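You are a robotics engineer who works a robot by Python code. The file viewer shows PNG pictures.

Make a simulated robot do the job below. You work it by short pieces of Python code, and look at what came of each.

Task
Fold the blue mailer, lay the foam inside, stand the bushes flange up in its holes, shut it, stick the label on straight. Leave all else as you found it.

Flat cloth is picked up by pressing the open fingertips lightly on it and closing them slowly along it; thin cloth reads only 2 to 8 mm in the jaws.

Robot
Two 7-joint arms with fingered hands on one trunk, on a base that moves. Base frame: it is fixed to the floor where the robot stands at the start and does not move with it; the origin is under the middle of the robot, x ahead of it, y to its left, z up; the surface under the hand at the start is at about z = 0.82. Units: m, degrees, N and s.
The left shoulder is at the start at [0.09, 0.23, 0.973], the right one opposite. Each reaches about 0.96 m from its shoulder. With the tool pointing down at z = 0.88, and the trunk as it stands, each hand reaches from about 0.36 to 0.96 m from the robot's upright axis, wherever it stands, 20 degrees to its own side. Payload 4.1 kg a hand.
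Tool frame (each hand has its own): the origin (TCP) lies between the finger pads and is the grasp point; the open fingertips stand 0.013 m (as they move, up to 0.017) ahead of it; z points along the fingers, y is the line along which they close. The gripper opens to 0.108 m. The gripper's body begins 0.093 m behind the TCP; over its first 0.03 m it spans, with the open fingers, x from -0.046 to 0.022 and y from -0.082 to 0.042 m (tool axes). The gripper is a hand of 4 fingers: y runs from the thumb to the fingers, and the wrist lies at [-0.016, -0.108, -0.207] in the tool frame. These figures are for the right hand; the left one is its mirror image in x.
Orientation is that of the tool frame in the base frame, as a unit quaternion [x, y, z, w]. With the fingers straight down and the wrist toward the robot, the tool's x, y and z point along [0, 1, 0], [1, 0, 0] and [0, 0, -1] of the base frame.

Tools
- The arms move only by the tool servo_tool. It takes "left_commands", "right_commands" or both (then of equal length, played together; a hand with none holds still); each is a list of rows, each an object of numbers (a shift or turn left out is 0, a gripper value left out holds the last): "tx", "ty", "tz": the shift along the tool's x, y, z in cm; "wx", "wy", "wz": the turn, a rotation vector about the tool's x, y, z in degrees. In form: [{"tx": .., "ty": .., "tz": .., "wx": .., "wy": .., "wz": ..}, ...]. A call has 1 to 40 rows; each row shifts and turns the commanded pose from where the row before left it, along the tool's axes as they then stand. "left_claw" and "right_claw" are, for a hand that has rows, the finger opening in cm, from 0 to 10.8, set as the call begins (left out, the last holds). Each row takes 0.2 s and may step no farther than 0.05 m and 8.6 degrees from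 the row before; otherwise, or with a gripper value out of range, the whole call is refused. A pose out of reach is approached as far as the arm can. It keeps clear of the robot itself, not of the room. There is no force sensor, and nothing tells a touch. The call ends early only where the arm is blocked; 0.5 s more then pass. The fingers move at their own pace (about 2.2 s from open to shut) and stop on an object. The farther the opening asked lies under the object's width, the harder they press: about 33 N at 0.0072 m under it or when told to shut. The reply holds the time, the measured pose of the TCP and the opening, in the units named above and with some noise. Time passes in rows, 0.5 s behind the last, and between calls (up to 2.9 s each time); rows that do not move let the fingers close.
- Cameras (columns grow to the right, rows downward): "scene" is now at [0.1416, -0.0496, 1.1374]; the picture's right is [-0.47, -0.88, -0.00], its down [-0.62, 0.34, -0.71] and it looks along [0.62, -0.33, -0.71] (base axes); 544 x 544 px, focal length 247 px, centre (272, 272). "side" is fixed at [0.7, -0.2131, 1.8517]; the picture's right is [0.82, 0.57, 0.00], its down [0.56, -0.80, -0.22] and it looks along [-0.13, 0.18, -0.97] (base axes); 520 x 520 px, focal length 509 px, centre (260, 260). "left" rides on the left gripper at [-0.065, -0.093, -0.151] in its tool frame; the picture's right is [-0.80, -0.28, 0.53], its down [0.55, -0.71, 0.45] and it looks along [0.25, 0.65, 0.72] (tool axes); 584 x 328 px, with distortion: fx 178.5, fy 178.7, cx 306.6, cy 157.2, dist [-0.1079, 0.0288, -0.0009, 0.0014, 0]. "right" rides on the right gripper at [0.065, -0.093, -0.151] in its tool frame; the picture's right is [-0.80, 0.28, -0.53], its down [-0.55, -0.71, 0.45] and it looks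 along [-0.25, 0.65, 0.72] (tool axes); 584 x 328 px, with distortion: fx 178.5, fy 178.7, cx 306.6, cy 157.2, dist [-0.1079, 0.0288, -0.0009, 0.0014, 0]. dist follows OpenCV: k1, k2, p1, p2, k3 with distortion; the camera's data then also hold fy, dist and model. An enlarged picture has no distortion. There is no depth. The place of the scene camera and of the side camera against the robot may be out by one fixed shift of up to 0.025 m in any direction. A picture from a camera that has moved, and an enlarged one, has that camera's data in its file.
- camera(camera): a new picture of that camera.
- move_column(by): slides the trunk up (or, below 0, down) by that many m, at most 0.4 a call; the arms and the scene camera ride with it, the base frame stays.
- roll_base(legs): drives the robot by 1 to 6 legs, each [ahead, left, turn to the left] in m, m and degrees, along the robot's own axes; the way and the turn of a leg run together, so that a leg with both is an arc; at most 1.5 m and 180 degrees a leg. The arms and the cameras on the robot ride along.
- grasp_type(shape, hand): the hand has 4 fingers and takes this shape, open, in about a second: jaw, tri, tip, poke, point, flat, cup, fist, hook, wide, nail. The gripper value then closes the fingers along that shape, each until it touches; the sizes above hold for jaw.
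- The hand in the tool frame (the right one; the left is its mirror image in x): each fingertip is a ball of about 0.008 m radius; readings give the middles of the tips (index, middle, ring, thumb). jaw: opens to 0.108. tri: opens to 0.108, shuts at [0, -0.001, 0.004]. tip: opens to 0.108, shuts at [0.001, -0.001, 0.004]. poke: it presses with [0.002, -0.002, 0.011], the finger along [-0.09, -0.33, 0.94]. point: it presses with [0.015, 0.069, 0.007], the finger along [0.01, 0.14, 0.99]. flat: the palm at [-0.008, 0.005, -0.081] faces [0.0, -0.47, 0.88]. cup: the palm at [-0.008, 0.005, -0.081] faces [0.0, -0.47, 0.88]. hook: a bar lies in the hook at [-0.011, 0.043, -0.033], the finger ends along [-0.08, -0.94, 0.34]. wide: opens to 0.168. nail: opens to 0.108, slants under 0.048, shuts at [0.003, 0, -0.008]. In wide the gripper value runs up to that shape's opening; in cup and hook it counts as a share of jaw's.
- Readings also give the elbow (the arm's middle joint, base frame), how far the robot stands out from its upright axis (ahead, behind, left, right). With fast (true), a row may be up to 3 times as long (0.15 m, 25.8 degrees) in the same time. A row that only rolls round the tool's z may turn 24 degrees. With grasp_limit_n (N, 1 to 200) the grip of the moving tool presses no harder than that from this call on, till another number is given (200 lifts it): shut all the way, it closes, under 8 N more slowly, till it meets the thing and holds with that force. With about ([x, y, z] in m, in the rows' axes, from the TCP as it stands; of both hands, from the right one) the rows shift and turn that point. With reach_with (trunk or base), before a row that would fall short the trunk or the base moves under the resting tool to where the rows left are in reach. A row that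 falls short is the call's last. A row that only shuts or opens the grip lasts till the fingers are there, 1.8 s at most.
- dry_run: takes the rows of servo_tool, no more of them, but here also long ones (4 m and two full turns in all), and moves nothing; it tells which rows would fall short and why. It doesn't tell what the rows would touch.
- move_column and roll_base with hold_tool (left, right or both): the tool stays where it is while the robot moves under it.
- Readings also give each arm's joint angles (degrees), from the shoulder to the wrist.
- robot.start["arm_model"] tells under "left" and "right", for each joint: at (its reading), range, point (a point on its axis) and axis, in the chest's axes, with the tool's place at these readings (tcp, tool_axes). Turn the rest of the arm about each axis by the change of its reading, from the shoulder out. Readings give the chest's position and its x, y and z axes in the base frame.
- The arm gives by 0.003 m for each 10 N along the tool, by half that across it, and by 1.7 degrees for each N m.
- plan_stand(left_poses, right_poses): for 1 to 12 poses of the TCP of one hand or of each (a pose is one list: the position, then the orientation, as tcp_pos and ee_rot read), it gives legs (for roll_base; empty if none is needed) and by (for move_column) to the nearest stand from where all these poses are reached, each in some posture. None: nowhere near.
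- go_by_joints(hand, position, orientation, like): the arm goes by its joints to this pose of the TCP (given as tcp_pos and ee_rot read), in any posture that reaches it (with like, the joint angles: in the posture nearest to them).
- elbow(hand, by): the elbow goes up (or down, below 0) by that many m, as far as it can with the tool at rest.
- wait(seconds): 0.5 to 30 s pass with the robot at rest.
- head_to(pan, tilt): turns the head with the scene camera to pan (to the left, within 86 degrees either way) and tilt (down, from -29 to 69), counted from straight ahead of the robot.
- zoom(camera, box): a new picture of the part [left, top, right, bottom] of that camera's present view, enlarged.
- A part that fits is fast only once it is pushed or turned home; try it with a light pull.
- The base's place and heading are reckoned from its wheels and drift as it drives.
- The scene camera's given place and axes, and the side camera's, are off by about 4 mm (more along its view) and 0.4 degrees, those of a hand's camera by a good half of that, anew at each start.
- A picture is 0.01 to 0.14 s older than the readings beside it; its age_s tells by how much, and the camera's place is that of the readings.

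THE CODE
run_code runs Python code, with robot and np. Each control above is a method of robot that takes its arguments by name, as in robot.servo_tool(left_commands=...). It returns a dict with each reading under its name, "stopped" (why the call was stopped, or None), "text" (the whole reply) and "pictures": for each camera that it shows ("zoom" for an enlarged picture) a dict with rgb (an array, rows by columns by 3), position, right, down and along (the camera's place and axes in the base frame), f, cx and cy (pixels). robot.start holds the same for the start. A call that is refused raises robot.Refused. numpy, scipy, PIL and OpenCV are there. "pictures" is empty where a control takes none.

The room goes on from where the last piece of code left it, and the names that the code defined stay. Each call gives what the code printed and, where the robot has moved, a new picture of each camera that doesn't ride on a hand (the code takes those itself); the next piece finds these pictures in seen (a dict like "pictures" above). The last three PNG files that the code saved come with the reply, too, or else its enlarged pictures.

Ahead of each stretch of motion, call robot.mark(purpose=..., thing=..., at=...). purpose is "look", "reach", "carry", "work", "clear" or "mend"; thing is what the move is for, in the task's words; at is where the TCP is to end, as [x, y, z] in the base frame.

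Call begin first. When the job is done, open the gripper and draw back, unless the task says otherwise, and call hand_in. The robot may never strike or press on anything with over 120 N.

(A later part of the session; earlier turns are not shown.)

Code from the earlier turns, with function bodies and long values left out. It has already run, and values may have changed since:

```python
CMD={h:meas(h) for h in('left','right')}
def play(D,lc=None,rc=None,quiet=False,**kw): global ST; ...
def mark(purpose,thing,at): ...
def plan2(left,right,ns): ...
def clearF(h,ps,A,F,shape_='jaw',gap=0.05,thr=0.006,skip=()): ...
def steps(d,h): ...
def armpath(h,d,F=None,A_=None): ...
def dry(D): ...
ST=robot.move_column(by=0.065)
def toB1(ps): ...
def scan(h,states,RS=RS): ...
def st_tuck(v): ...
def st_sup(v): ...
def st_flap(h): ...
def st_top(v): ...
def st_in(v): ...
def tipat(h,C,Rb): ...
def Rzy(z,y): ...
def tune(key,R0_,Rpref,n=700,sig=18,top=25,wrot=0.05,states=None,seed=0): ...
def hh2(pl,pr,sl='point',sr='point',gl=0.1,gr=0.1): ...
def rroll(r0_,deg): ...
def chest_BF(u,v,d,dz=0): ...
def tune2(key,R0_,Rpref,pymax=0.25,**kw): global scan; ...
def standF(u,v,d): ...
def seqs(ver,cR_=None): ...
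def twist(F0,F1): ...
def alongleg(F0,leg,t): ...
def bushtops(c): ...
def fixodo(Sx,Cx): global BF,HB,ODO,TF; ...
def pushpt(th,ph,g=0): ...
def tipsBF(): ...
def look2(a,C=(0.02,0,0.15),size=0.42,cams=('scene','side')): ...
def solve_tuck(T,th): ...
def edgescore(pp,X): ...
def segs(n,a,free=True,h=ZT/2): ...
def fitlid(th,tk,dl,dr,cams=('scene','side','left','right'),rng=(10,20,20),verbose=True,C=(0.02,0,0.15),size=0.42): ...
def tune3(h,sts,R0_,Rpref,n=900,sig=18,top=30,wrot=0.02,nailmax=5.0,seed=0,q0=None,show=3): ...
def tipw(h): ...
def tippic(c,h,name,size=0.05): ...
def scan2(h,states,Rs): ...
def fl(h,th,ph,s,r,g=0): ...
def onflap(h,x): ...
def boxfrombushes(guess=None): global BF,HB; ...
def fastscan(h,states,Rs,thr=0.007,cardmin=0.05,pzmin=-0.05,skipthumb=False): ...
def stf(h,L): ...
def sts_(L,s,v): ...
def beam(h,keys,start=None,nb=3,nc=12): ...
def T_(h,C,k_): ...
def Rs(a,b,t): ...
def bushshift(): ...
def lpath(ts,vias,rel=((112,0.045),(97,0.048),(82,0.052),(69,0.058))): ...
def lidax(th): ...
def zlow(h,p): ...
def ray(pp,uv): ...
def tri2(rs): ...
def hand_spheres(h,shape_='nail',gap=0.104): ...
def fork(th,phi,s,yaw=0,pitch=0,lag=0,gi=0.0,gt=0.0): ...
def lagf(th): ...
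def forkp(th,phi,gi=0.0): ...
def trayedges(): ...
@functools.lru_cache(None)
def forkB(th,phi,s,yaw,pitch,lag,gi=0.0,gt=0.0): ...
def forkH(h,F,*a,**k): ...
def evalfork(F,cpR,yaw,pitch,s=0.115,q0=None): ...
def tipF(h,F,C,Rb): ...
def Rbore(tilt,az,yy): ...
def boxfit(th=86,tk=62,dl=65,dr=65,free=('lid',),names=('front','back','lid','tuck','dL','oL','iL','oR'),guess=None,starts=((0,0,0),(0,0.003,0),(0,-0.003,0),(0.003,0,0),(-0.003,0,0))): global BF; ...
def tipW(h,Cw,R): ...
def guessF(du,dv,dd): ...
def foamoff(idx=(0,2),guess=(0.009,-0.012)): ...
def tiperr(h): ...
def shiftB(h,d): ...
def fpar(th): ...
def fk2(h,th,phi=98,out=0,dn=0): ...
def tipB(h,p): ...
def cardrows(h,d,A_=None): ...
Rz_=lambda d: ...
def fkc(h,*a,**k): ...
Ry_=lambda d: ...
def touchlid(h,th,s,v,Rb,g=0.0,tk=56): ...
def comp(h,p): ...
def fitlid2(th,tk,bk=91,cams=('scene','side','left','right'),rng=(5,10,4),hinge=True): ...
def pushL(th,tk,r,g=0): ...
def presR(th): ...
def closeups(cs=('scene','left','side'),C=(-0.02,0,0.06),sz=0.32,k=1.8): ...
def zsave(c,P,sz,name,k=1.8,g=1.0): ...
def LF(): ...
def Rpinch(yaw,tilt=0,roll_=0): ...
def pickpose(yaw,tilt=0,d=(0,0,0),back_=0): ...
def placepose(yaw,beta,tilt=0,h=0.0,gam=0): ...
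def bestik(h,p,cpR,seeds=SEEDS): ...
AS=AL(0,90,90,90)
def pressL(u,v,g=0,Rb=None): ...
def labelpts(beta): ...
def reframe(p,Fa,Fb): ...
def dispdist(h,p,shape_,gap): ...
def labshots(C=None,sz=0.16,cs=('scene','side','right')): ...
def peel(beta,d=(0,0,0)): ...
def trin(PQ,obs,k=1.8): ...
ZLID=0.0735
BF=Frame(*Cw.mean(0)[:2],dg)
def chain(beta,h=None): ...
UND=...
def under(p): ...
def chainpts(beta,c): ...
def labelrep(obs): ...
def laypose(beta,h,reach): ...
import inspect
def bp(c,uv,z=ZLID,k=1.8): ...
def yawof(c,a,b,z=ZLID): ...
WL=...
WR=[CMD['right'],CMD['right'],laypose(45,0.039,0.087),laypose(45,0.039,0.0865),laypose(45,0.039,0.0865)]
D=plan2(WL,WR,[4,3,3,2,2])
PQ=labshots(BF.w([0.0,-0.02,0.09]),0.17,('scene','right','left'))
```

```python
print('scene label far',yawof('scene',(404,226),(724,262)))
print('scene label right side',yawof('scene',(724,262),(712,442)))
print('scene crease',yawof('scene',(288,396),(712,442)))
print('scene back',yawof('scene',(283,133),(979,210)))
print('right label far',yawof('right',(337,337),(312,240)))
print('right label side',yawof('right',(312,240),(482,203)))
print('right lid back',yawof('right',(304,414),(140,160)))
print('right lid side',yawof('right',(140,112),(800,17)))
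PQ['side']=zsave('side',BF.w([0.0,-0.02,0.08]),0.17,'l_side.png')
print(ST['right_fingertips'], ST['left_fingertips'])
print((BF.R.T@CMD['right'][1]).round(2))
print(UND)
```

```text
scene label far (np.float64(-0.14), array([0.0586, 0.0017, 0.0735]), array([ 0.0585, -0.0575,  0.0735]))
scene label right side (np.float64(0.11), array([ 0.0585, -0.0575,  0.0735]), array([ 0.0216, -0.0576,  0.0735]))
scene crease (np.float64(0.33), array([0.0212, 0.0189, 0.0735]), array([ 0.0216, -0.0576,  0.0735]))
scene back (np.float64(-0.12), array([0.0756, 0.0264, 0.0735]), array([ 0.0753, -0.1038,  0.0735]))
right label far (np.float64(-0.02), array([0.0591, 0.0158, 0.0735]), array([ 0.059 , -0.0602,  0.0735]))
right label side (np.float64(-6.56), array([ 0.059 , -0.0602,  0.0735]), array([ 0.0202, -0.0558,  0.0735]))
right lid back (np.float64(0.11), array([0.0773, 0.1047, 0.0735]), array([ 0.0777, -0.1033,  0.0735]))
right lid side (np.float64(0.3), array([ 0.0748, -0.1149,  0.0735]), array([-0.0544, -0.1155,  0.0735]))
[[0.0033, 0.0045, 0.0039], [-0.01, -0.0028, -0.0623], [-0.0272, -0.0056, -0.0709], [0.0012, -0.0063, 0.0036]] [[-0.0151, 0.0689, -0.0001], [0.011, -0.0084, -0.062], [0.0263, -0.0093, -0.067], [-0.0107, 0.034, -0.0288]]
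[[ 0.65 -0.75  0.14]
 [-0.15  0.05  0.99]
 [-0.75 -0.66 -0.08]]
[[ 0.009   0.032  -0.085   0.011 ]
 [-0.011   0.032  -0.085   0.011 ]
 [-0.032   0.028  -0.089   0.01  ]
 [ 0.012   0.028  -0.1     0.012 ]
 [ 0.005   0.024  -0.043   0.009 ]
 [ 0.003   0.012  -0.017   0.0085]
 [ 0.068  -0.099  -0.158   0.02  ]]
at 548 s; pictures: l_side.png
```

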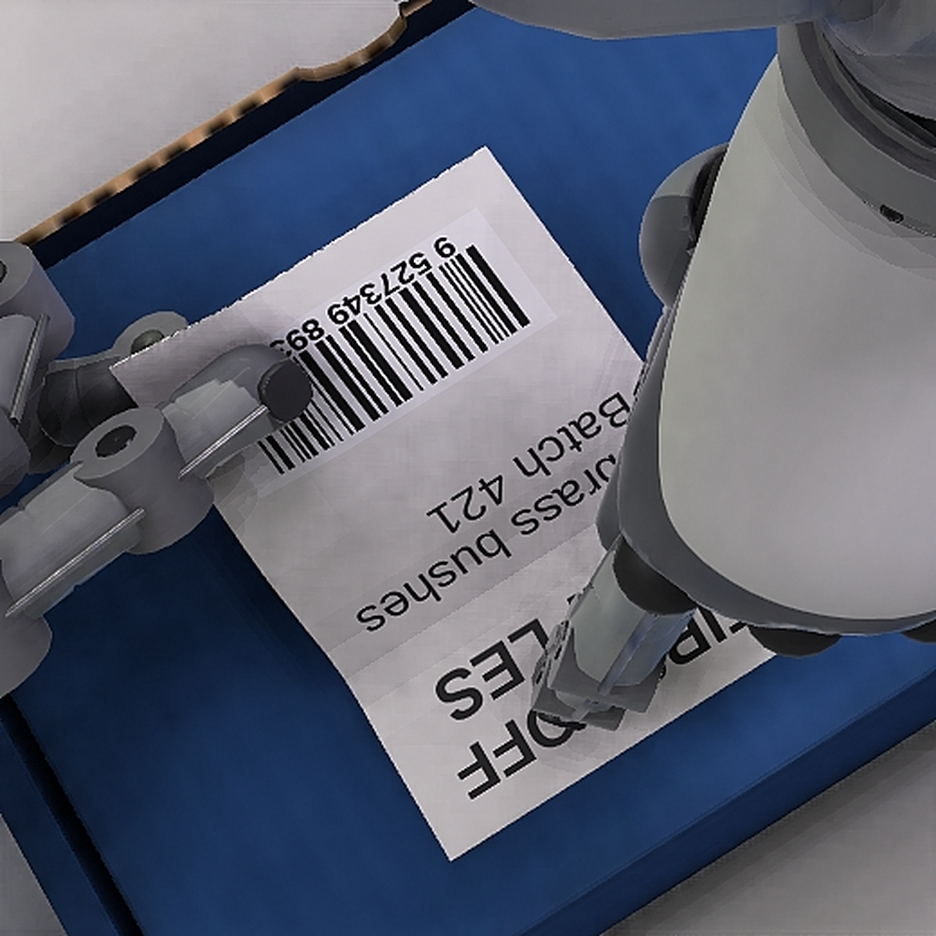

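```python
P0,R0=CMD['right']
def sh(d): return (P0+BF.R@np.array(d),R0)
mark('clear','label',sh([-0.03,-0.055,0.012])[0])
play({'left':[pressL(0.042,-0.02,-0.0035),pressL(0.042,-0.02,-0.004),pressL(0.042,-0.02,-0.004)],'right':[sh([0,0,0])]*3},rc=1.8)
print(ST['right_fingertips'],tipsBF())
D=plan2(None,[sh([-0.008,-0.008,0.001]),sh([-0.022,-0.032,0.004]),sh([-0.03,-0.055,0.012])],[3,4,3])
print(dry(D),min(under(p)[0] for p in D['right']))
play(D)
print(tipsBF())
PQ=labshots(BF.w([0.0,-0.02,0.08]),0.17,('scene','right','left'))
```

```text
t 550.1 rows 3
left BF [0.0031 0.0369 0.0862] err mm [0.4 0.3 1.3] deg [-0.3  0.1  0. ] gap 0.0 point q [92.0, 18.4, -136.5, 95.0, 151.2, 11.0, -15.9] elbow [-0.06  0.23  0.62]
right BF [-0.0319 -0.0386  0.1151] err mm [-0.7  0.4  2.2] deg [ 0.1  0.1 -0.1] gap 0.0183 tip q [48.9, 48.0, -106.0, 86.4, -5.7, 35.5, -83.1] elbow [-0.1  -0.47  0.45]
[[0.0011, 0.0166, 0.0042], [-0.0098, -0.0037, -0.051], [-0.0272, -0.0068, -0.061], [-0.001, -0.0175, 0.0034]] {'left': array([ 0.0423, -0.019 ,  0.08  ]), 'right': array([-0.043 , -0.0338,  0.103 ])}
every row is in reach 0.0078
t 552.6 rows 10
right BF [-0.0626 -0.0945  0.1256] err mm [-1.4 -0.4  0.7] deg [ 0.1  0.1 -0.1] gap 0.0183 tip q [45.8, 56.3, -105.3, 93.2, -8.8, 35.8, -85.2] elbow [-0.13 -0.52  0.47]
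{'left': array([ 0.0426, -0.0197,  0.0796]), 'right': array([-0.0737, -0.0896,  0.1135])}
at 553 s; pictures: scene, side, l_scene.png, l_right.png, l_left.png
```

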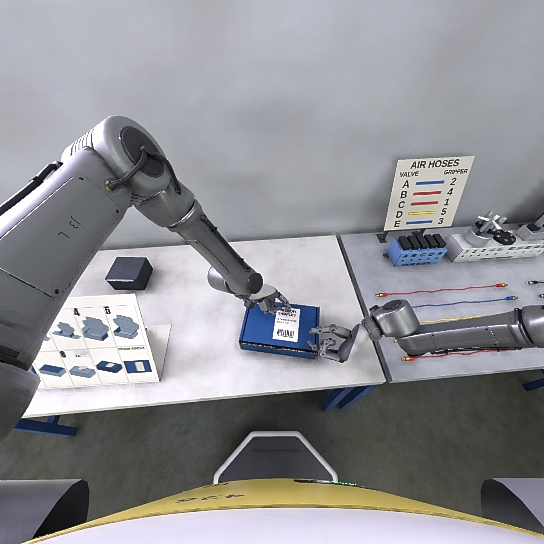

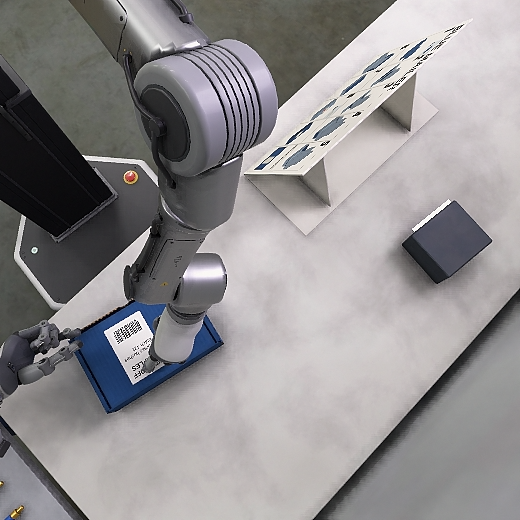

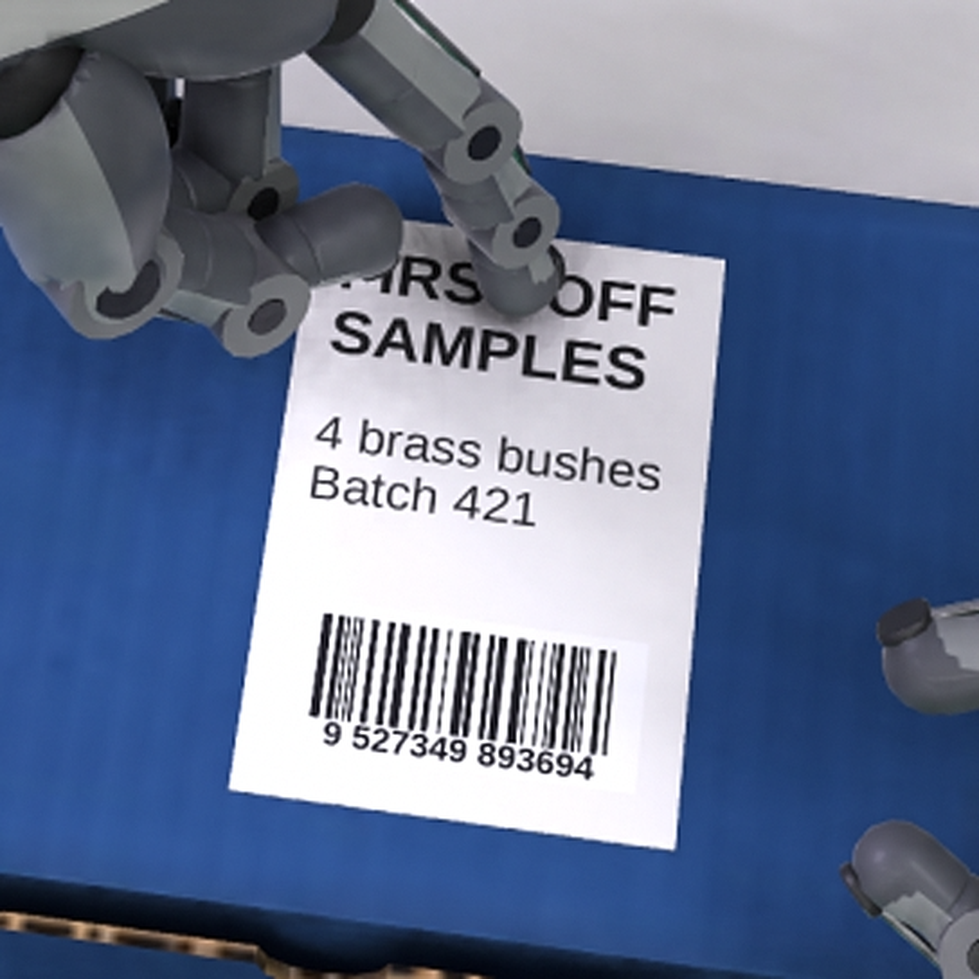

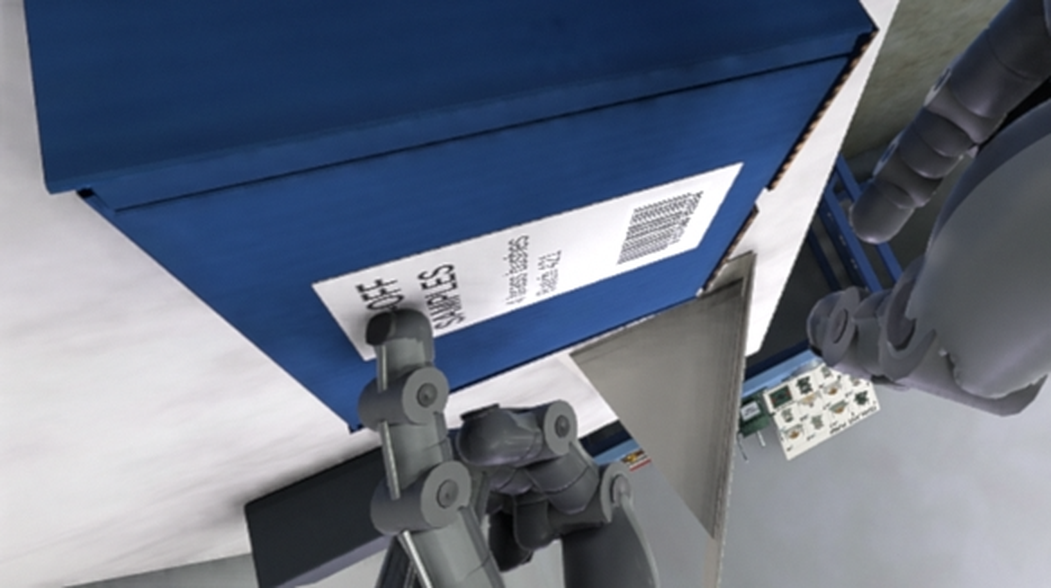

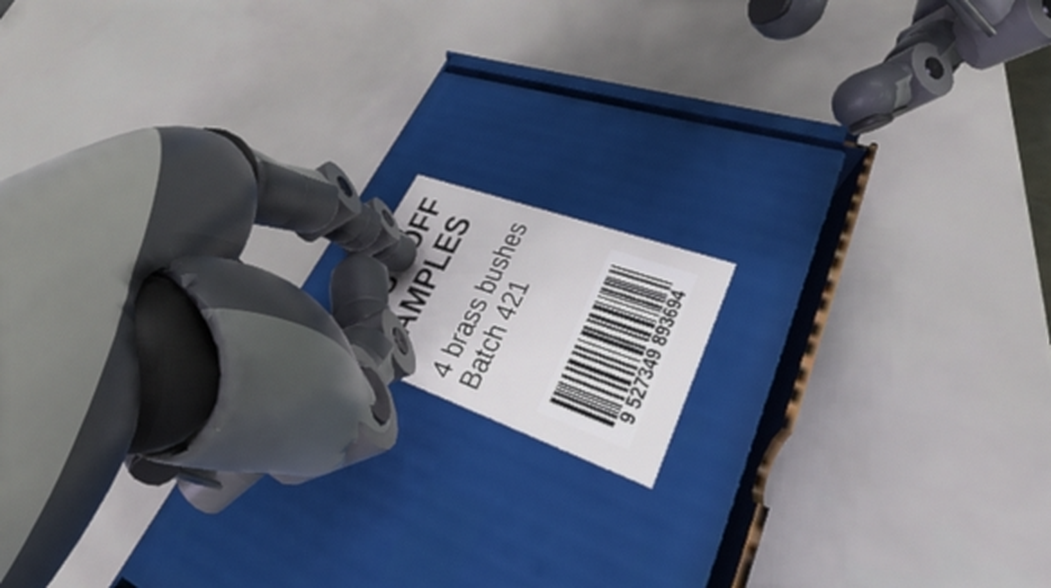

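```python
PQ['side']=zsave('side',BF.w([0.0,-0.02,0.08]),0.17,'l_side.png')
C=labelrep(dict(farR=dict(scene=(725,260),left=(418,175),right=(311,285)),nearL=dict(scene=(229,790),left=(653,488),right=(700,262)),nearR=dict(scene=(676,850),left=(737,264),right=(743,163))))
print('right side',yawof('scene',(725,260),(676,850)))
print('left side',yawof('scene',(296,340),(229,790)))
print('near',yawof('scene',(229,790),(676,850)))
print('lid back',yawof('scene',(283,125),(979,205)))
print('lid front',yawof('scene',(0,872),(800,975)))
print((BF.R.T@CMD['left'][1]).round(2))
for k in ('right_elbow','right_joints','left_joints'):
    print(k, ST.get(k))
print([k for k in ST.keys()])
```

```text
farR [ 0.0554 -0.0585  0.0728] [0.0003 0.0008 0.0009]
nearL [-0.0579  0.0197  0.0793] [0.0021 0.0005 0.0017]
nearR [-0.0585 -0.0568  0.0738] [0.0002 0.0001 0.0003]
nearL edge yaw -0.5 roll 4.13 mid [-0.0582 -0.0185  0.0766]
farR side yaw -0.88
right side (np.float64(-0.72), array([ 0.0548, -0.0582,  0.0735]), array([-0.0586, -0.0568,  0.0735]))
left side (np.float64(-0.8), array([0.0286, 0.018 , 0.0735]), array([-0.0576,  0.0193,  0.0735]))
near (np.float64(-0.75), array([-0.0576,  0.0193,  0.0735]), array([-0.0586, -0.0568,  0.0735]))
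lid back (np.float64(-0.4), array([0.0731, 0.0258, 0.0735]), array([ 0.0722, -0.1042,  0.0735]))
lid front (np.float64(-0.3), array([-0.0768,  0.0556,  0.0735]), array([-0.0775, -0.0786,  0.0735]))
[[ 0.61  0.72 -0.32]
 [ 0.73 -0.67 -0.12]
 [-0.3  -0.16 -0.94]]
right_elbow [0.1708, -0.7032, 1.2852]
right_joints None
left_joints None
['stopped', 'text', 'time', 'left_tcp_pos', 'left_ee_rot', 'left_finger_gap', 'left_shape', 'left_fingertips', 'left_joint angles', 'left_elbow', 'right_tcp_pos', 'right_ee_rot', 'right_finger_gap', 'right_shape', 'right_fingertips', 'right_joint angles', 'right_elbow', "right joints allow a turn about the tool's z of", 'trunk travel left (down, up)', 'robot x, y, heading', 'stands out', 'chest position', 'chest axes', 'head pan, tilt', 'pictures']
at 553 s; pictures: l_side.png
```

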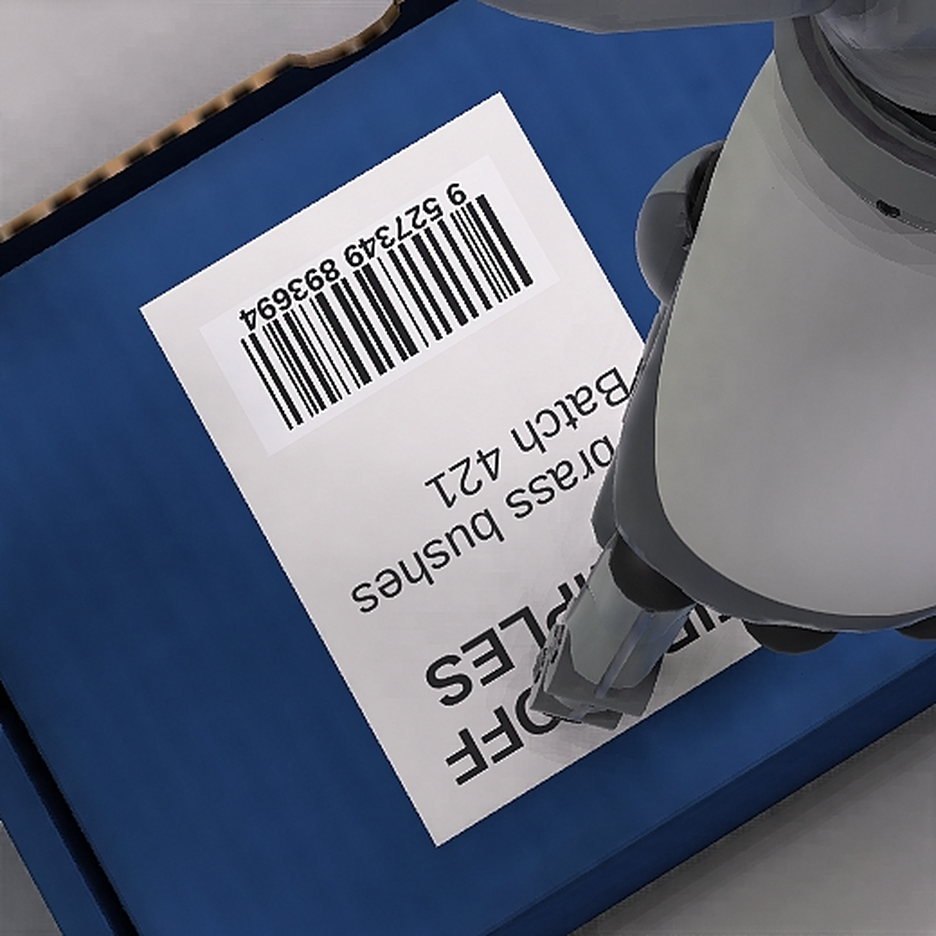

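```python
GP=-0.0045
def dabs(cur,pts):
    d=[]
    for p in pts:
        a=np.array(cur);b=np.array(p)
        d+=[pressL(*a,0.004),pressL(*(a+b)/2,0.008),pressL(*b,0.005),pressL(*b,-0.001),pressL(*b,GP),pressL(*b,GP)]
        cur=p
    return d
pts1=[(0.047,0.011),(0.015,0.011),(0.015,-0.0195),(0.047,-0.050),(0.015,-0.050)]
pts2=[(-0.018,-0.050),(-0.018,-0.019),(-0.018,0.0115),(-0.050,0.0115),(-0.050,-0.019),(-0.050,-0.049)]
dl=dabs((0.042,-0.02),pts1)
P0,R0=CMD['right']
dr=plan2(None,[(P0+BF.R@np.array([-0.015,-0.03,0.035]),R0),(P0+BF.R@np.array([-0.05,-0.08,0.11]),R0)],[3,6])['right']
dr=dr+[dr[-1]]*(len(dl)-len(dr))
print(steps(dl,'left'),steps(dr,'right'),dry({'left':dl,'right':dr}))
dall=dl+dabs(pts1[-1],pts2)
print('card',min(cardrows('left',dall,AS)))
print(armpath('left',dall,A_=AS)); print(armpath('right',dr[:10],A_=AS))
print('hands',min(hh2(a,b,'point','tip',0.1,0.108) for a,b in zip(dall,dr+[dr[-1]]*40)))
print(clearF('left',dall[-1],AS,BF,'point',0.1,0.012,()),clearF('left',dl[5],AS,BF,'point',0.1,0.012,()))
```

```text
(np.float64(0.0225), np.float64(0.0)) (np.float64(0.0162), np.float64(0.0)) every row is in reach
card 135
{'card': 135, 'lid': 116, 'margin': (2, 5), 'err': np.float64(0.0), 'q': [95.0, 11.0, -140.0, 107.0, 162.0, 26.0, -20.0], 'steps': (np.float64(0.0225), np.float64(0.0)), 'n': 66}
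{'card': 576, 'lid': 153, 'margin': (31, 4), 'err': np.float64(0.0), 'q': [49.0, 77.0, -107.0, 113.0, -14.0, 37.0, -83.0], 'steps': (np.float64(0.0162), np.float64(0.0)), 'n': 10}
hands 115
[('index', 'lid', 3), ('tipball', 'lid', -5)] [('index', 'lid', 3), ('tipball', 'lid', -5)]
at 553 s; pictures: scene, side
```

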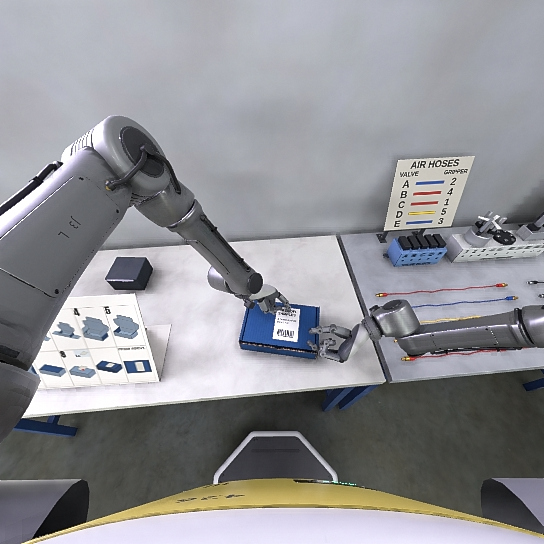

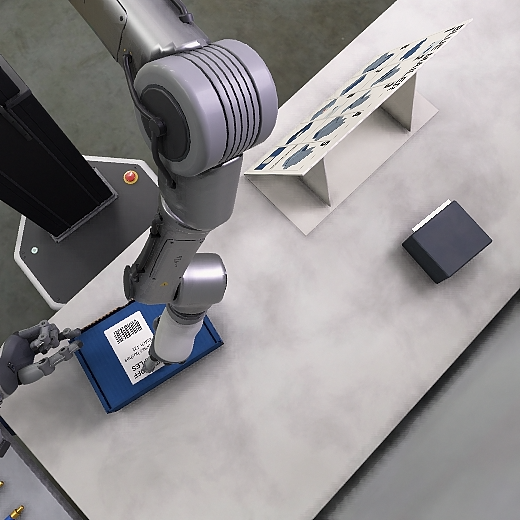

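```python
mark('work','label',dl[-1][0])
play({'left':dl,'right':dr},rc=10.8)
print(tipsBF())
PQ=labshots(BF.w([0.0,-0.02,0.08]),0.2,('scene','right','left'))
dl2=dabs(pts1[-1],pts2)
print(dry({'left':dl2}))
```

```text
t 558.8 rows 30
left BF [-0.0246  0.006   0.0854] err mm [-0.3 -0.6  1. ] deg [-0.3  0.1  0. ] gap 0.1035 point q [94.8, 12.5, -139.4, 98.6, 154.3, 17.5, -12.8] elbow [-0.06  0.19  0.62]
right BF [-0.1125 -0.1745  0.2341] err mm [-1.4 -0.4 -0.8] deg [ 0.1  0.1 -0.1] gap 0.1016 tip q [50.2, 77.8, -108.9, 114.3, -13.2, 36.3, -84.0] elbow [-0.19 -0.6   0.58]
{'left': array([ 0.0149, -0.0507,  0.079 ]), 'right': array([-0.1581, -0.1685,  0.1933])}
every row is in reach
at 562 s; pictures: scene, side, l_scene.png, l_right.png, l_left.png
```

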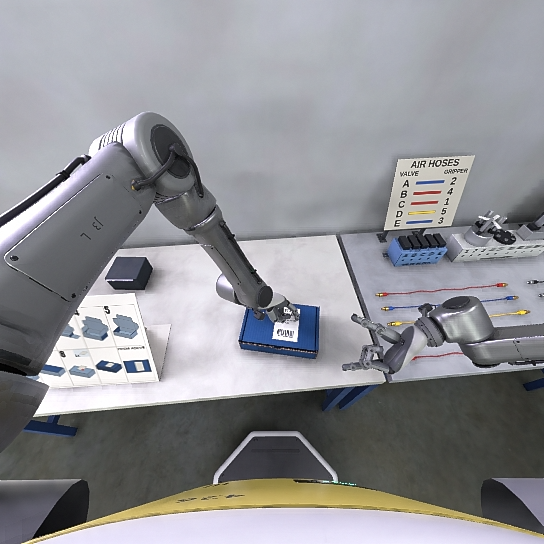

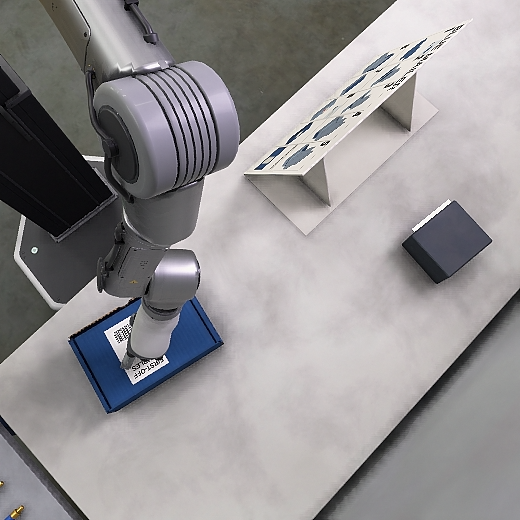

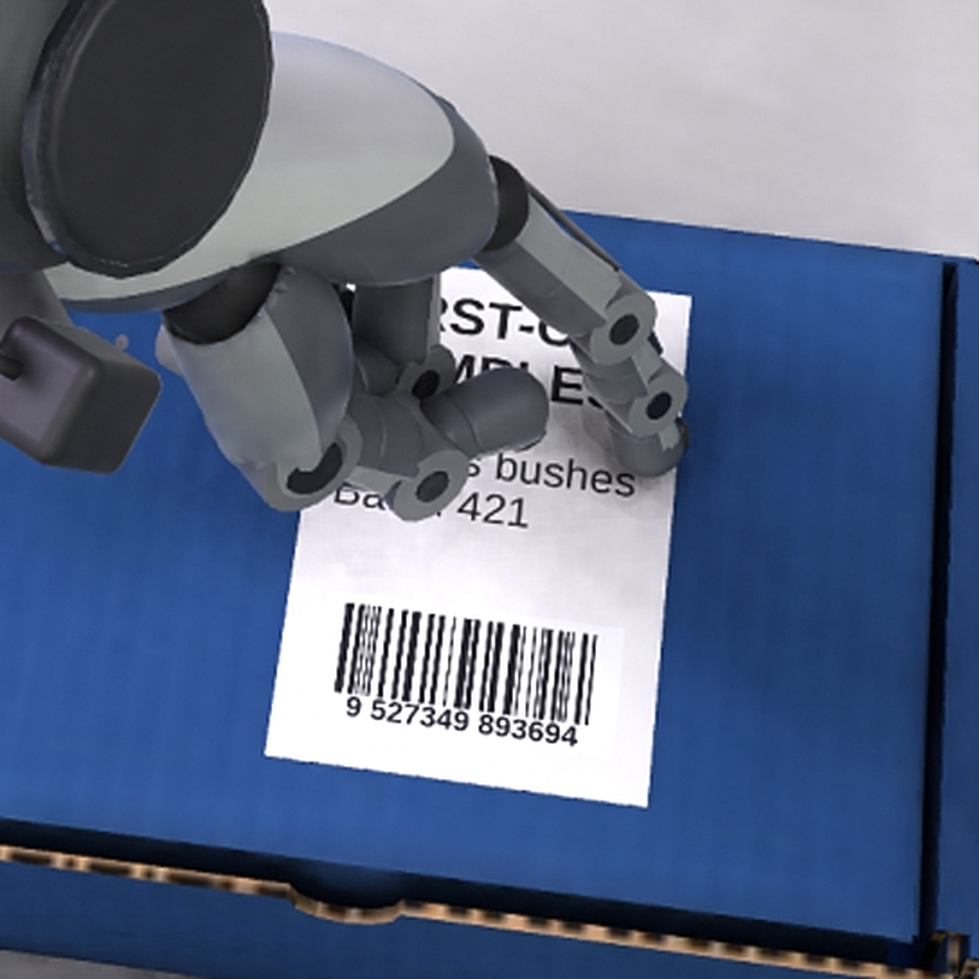

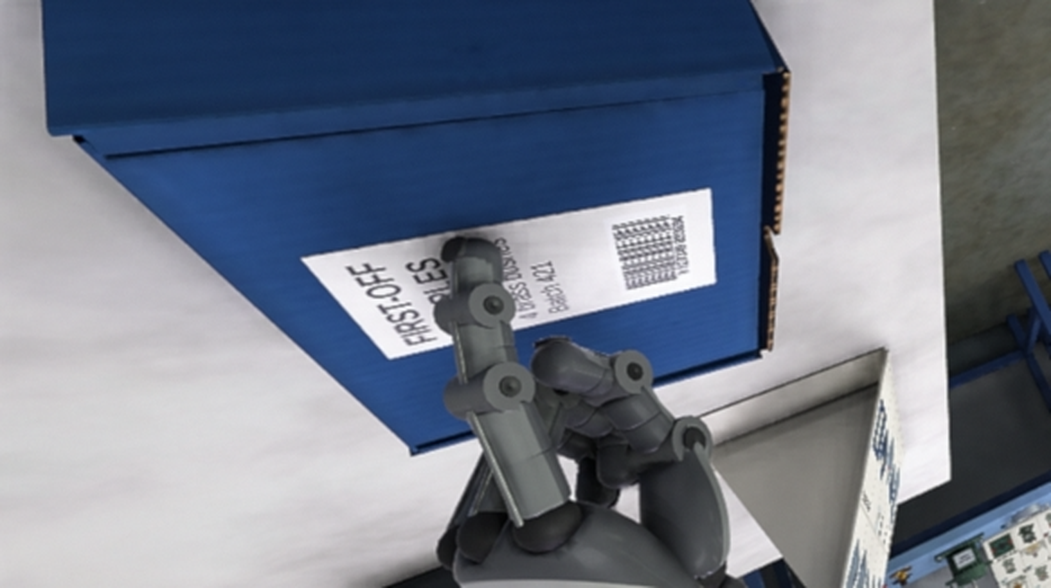

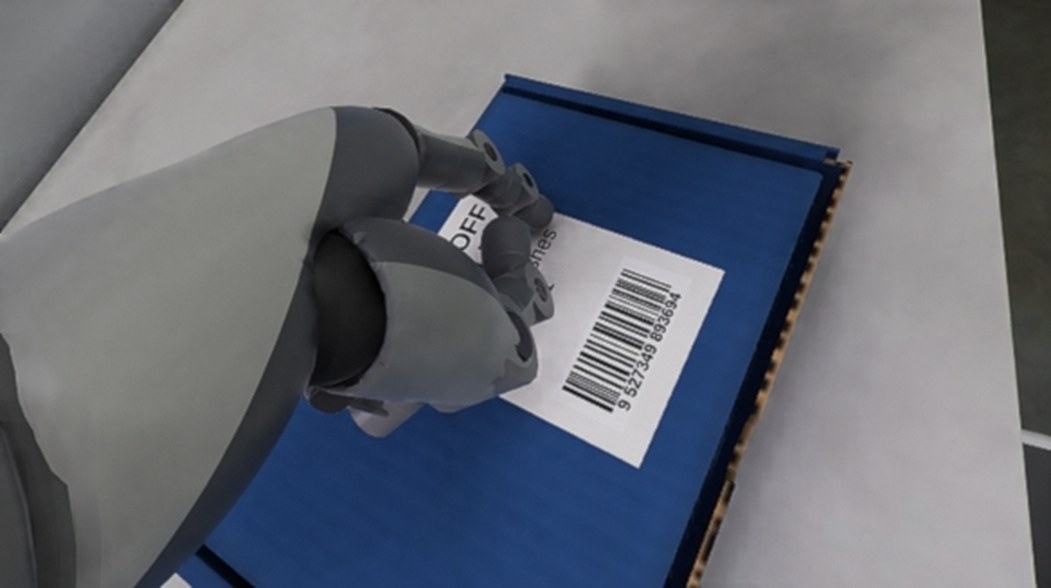

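```python
C=labelrep(dict(farR=dict(scene=(691,296),right=(302,258)),nearL=dict(scene=(265,754),left=(640,467),right=(716,283)),nearR=dict(scene=(647,807),left=(725,270),right=(710,188))))
zsave('right',BF.w([-0.05,-0.1,0.073]),0.09,'a.png'); zsave('left',BF.w([-0.05,-0.1,0.073]),0.09,'b.png')
```

```text
farR [ 0.0556 -0.0584  0.0719] [0.0001 0.0001]
nearL [-0.0582  0.0192  0.071 ] [0.0009 0.0014 0.0006]
nearR [-0.0591 -0.057   0.0705] [0.0006 0.0014 0.0009]
nearL edge yaw -0.63 roll 0.35 mid [-0.0587 -0.0189  0.0707]
farR side yaw -0.7
at 566 s; pictures: a.png, b.png
```

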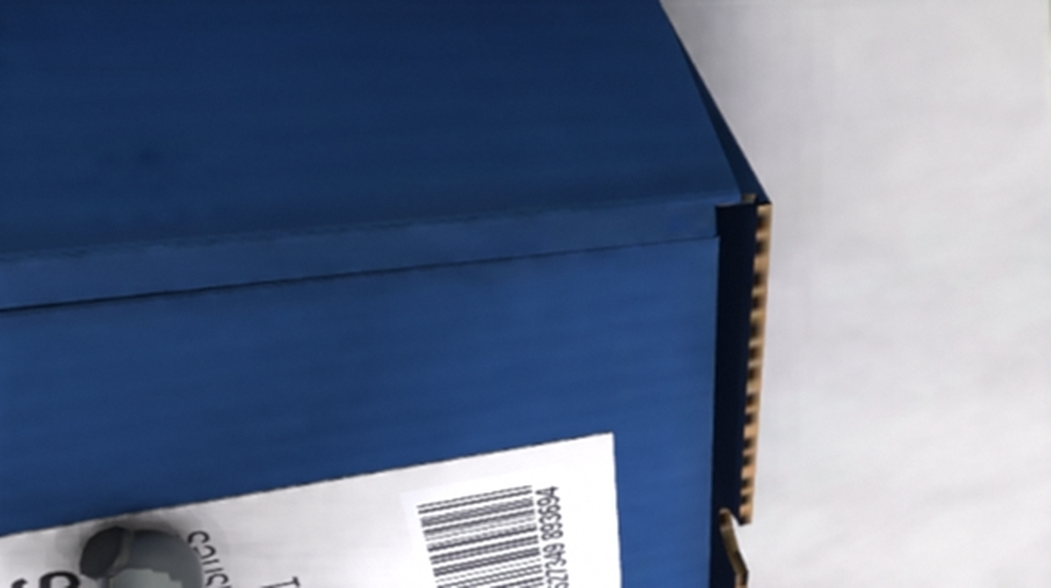

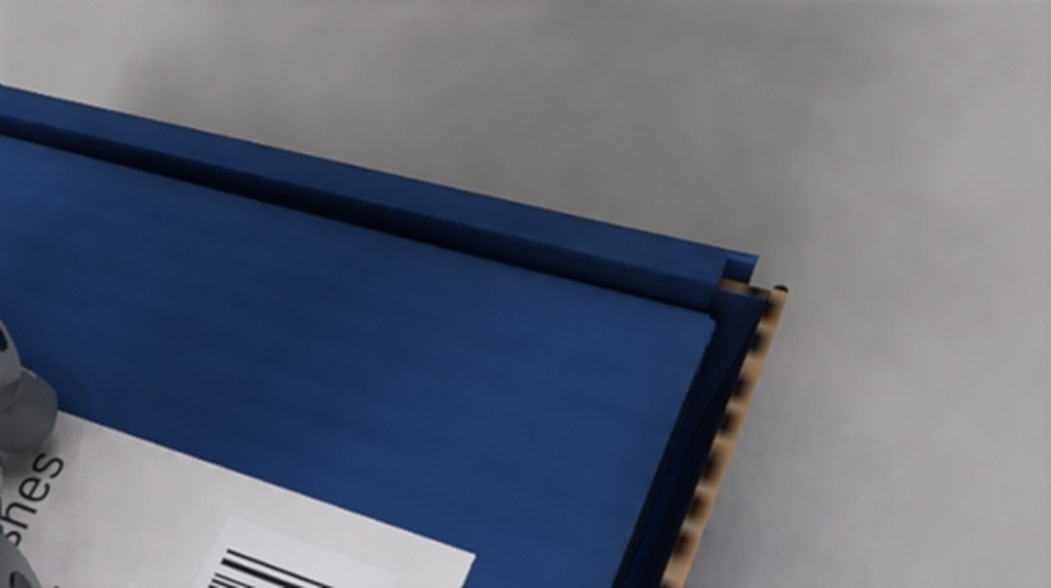

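```python
def avgerr(n=8):
    E=[]
    for i in range(n):
        r=robot.camera(camera='left')
        if 'left_tcp_pos' not in r: return None
        E.append(BF.R.T@(np.array(r['left_tcp_pos'])-CMD['left'][0]))
    return (np.mean(E,0)*1000).round(2),(np.std(E,0)*1000).round(2)
print(avgerr())
GP=-0.0055
d=dabs(pts1[-1],pts2[:3])
mark('work','label',d[-1][0])
play({'left':d})
print(tipsBF(),avgerr())
PQ=labshots(BF.w([0.0,-0.02,0.08]),0.2,('scene','right','left'))
```

```text
None
t 572.3 rows 18
left BF [-0.0571  0.0677  0.0842] err mm [ 0.1 -0.5  0.8] deg [-0.2 -0.  -0.2] gap 0.0 point q [93.2, 20.4, -141.4, 106.5, 151.5, 21.1, -17.7] elbow [-0.07  0.25  0.63]
{'left': array([-0.0158,  0.0105,  0.0776]), 'right': array([-0.1578, -0.1684,  0.1932])} None
at 576 s; pictures: scene, side, l_scene.png, l_right.png, l_left.png
```

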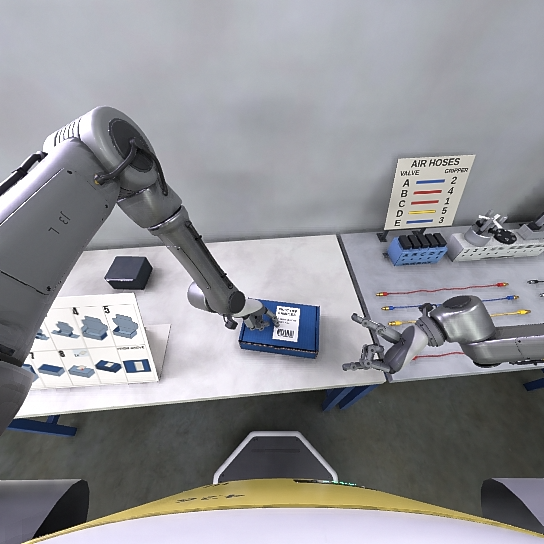

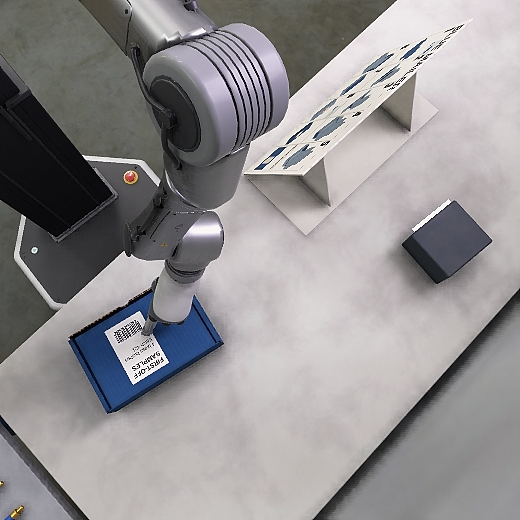

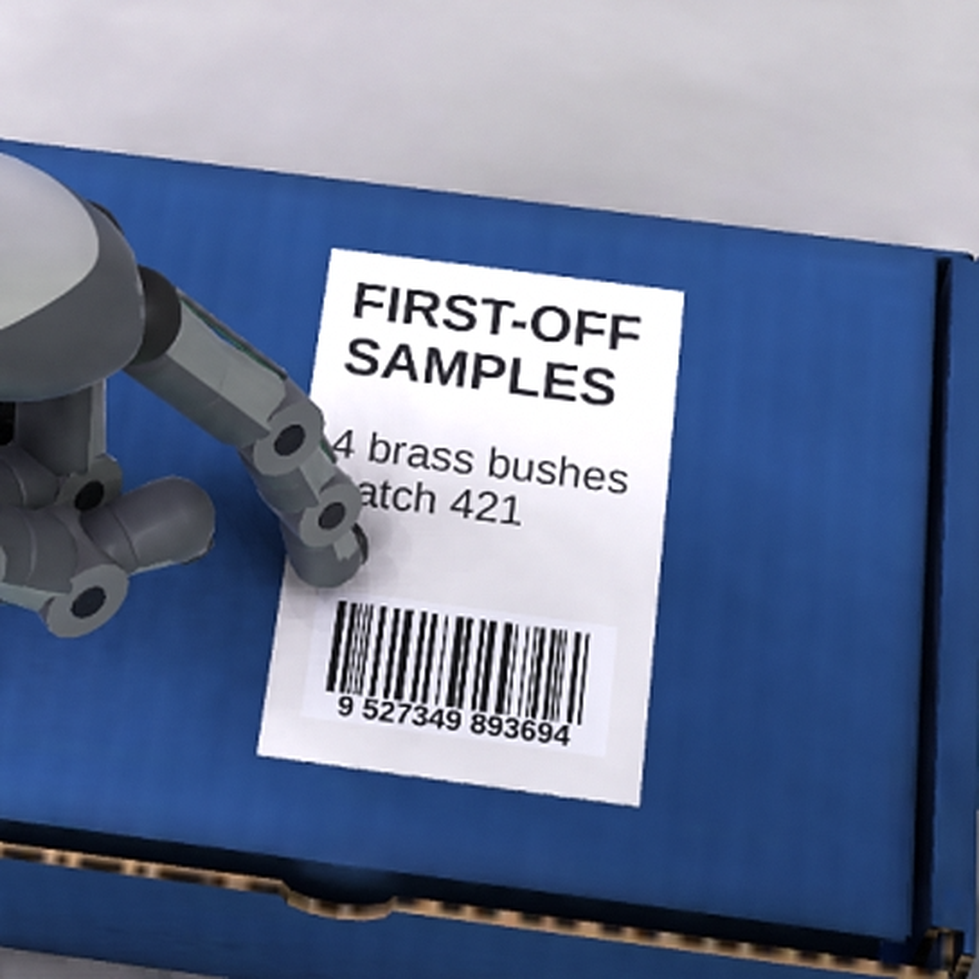

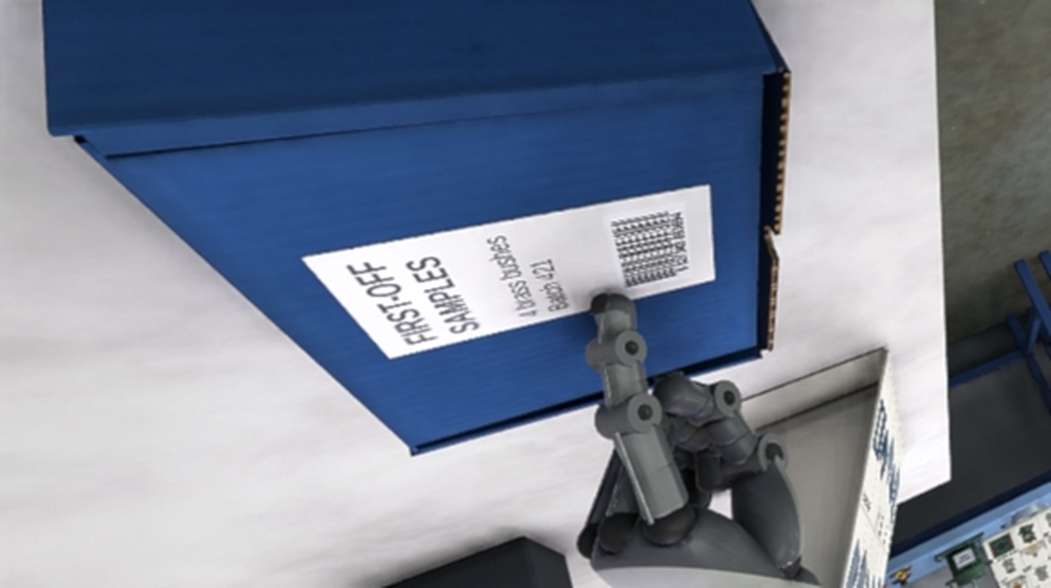

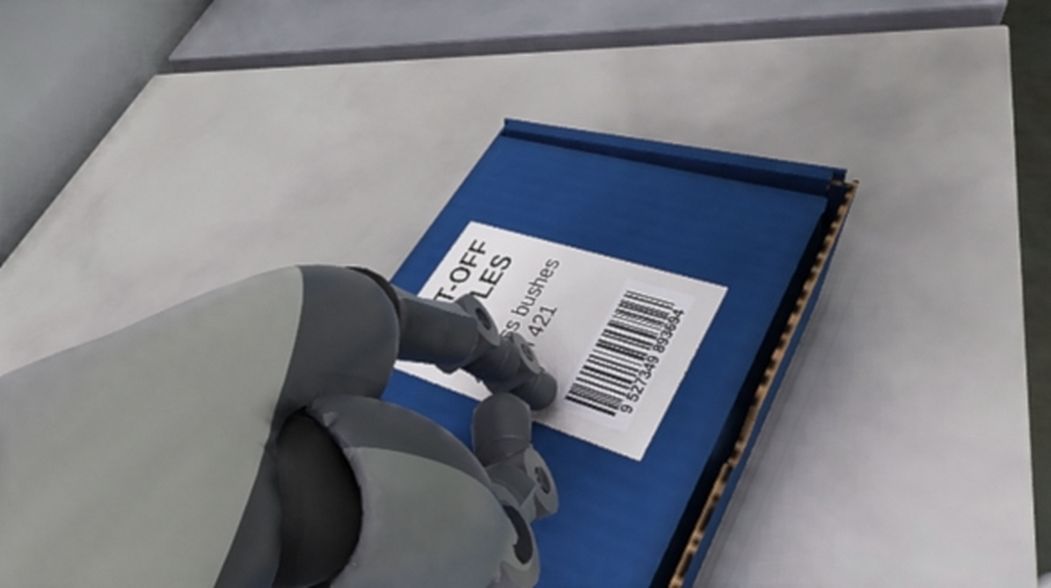

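```python
C=labelrep(dict(farR=dict(scene=(684,293),right=(303,257),left=(470,222)),nearL=dict(scene=(257,753),left=(642,460),right=(715,278)),nearR=dict(scene=(639,806),left=(728,287),right=(709,184))))
print(AS)
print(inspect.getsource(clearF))
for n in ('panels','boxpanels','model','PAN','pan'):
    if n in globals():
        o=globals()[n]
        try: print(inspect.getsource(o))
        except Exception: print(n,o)
```

```text
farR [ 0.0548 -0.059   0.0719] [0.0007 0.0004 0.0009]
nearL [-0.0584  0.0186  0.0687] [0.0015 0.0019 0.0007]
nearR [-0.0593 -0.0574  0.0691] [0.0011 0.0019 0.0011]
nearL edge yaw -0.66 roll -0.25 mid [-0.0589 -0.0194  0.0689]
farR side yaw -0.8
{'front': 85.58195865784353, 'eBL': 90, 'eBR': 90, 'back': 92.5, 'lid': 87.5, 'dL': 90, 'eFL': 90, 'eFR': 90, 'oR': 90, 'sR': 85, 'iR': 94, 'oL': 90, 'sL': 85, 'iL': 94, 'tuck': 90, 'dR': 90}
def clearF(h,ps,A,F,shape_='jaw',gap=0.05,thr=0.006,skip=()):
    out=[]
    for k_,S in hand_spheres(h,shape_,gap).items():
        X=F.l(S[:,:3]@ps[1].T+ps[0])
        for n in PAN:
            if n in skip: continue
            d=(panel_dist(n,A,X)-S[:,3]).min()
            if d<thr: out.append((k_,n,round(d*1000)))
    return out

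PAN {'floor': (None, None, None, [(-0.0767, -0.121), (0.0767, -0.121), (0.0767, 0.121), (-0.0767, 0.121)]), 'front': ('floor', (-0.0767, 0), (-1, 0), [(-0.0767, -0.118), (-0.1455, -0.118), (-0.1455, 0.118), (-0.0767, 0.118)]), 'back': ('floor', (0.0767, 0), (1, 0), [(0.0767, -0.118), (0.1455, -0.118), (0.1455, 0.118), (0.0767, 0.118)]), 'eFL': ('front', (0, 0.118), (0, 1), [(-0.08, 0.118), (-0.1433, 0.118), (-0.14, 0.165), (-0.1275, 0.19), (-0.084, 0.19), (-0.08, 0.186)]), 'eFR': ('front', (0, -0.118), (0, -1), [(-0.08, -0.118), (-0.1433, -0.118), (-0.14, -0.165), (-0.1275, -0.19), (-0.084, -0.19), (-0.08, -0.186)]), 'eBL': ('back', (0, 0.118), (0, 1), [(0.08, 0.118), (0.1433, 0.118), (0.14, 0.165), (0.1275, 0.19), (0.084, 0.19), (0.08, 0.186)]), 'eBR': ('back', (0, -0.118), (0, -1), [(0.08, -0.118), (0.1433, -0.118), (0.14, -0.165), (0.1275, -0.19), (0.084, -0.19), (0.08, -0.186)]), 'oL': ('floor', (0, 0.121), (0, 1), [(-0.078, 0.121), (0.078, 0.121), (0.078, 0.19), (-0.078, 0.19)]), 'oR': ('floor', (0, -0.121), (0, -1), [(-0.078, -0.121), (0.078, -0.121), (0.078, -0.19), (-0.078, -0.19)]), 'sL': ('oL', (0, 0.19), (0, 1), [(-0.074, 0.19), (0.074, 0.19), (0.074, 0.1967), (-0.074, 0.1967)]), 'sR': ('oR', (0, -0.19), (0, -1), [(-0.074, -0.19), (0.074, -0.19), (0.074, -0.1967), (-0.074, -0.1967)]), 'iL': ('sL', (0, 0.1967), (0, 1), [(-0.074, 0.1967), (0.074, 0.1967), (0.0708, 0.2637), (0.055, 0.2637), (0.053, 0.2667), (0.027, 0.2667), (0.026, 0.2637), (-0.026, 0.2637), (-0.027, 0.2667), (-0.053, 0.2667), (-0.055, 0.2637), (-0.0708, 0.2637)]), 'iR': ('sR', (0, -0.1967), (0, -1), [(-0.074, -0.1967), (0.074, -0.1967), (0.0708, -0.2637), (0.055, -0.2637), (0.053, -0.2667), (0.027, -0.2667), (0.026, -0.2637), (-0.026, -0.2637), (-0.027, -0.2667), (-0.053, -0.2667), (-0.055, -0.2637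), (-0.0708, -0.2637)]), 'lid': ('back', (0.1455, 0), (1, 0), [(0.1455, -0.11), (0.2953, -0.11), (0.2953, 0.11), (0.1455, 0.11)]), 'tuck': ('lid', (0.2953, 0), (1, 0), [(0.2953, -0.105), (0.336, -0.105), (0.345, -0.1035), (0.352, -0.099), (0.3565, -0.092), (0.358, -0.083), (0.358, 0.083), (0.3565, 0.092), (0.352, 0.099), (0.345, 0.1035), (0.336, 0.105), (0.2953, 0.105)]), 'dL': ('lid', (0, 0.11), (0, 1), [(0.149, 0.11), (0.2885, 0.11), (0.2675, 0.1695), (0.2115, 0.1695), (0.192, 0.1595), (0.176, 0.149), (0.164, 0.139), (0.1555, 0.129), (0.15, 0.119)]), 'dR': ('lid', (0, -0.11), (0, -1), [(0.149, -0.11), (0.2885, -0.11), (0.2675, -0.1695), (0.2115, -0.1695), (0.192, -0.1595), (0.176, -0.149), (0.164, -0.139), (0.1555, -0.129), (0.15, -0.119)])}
at 576 s; pictures: none, as the robot has not moved
```

```python
GP=-0.008
d=dabs(pts2[2],pts2[3:])
print(dry({'left':d}))
mark('work','label',d[-1][0])
play({'left':d})
print(tipsBF())
PQ=labshots(BF.w([0.0,-0.02,0.08]),0.2,('scene','right','left'))
```

```text
every row is in reach
t 582.0 rows 18
left BF [-0.0877  0.0068  0.0827] err mm [ 1.5 -0.8  1.8] deg [-0.5  0.2 -0.2] gap 0.1036 point q [95.9, 10.3, -141.3, 108.3, 160.2, 27.9, -17.1] elbow [-0.06  0.18  0.63]
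{'left': array([-0.0479, -0.0498,  0.0759]), 'right': array([-0.158 , -0.1689,  0.1932])}
at 585 s; pictures: scene, side, l_scene.png, l_right.png, l_left.png
```

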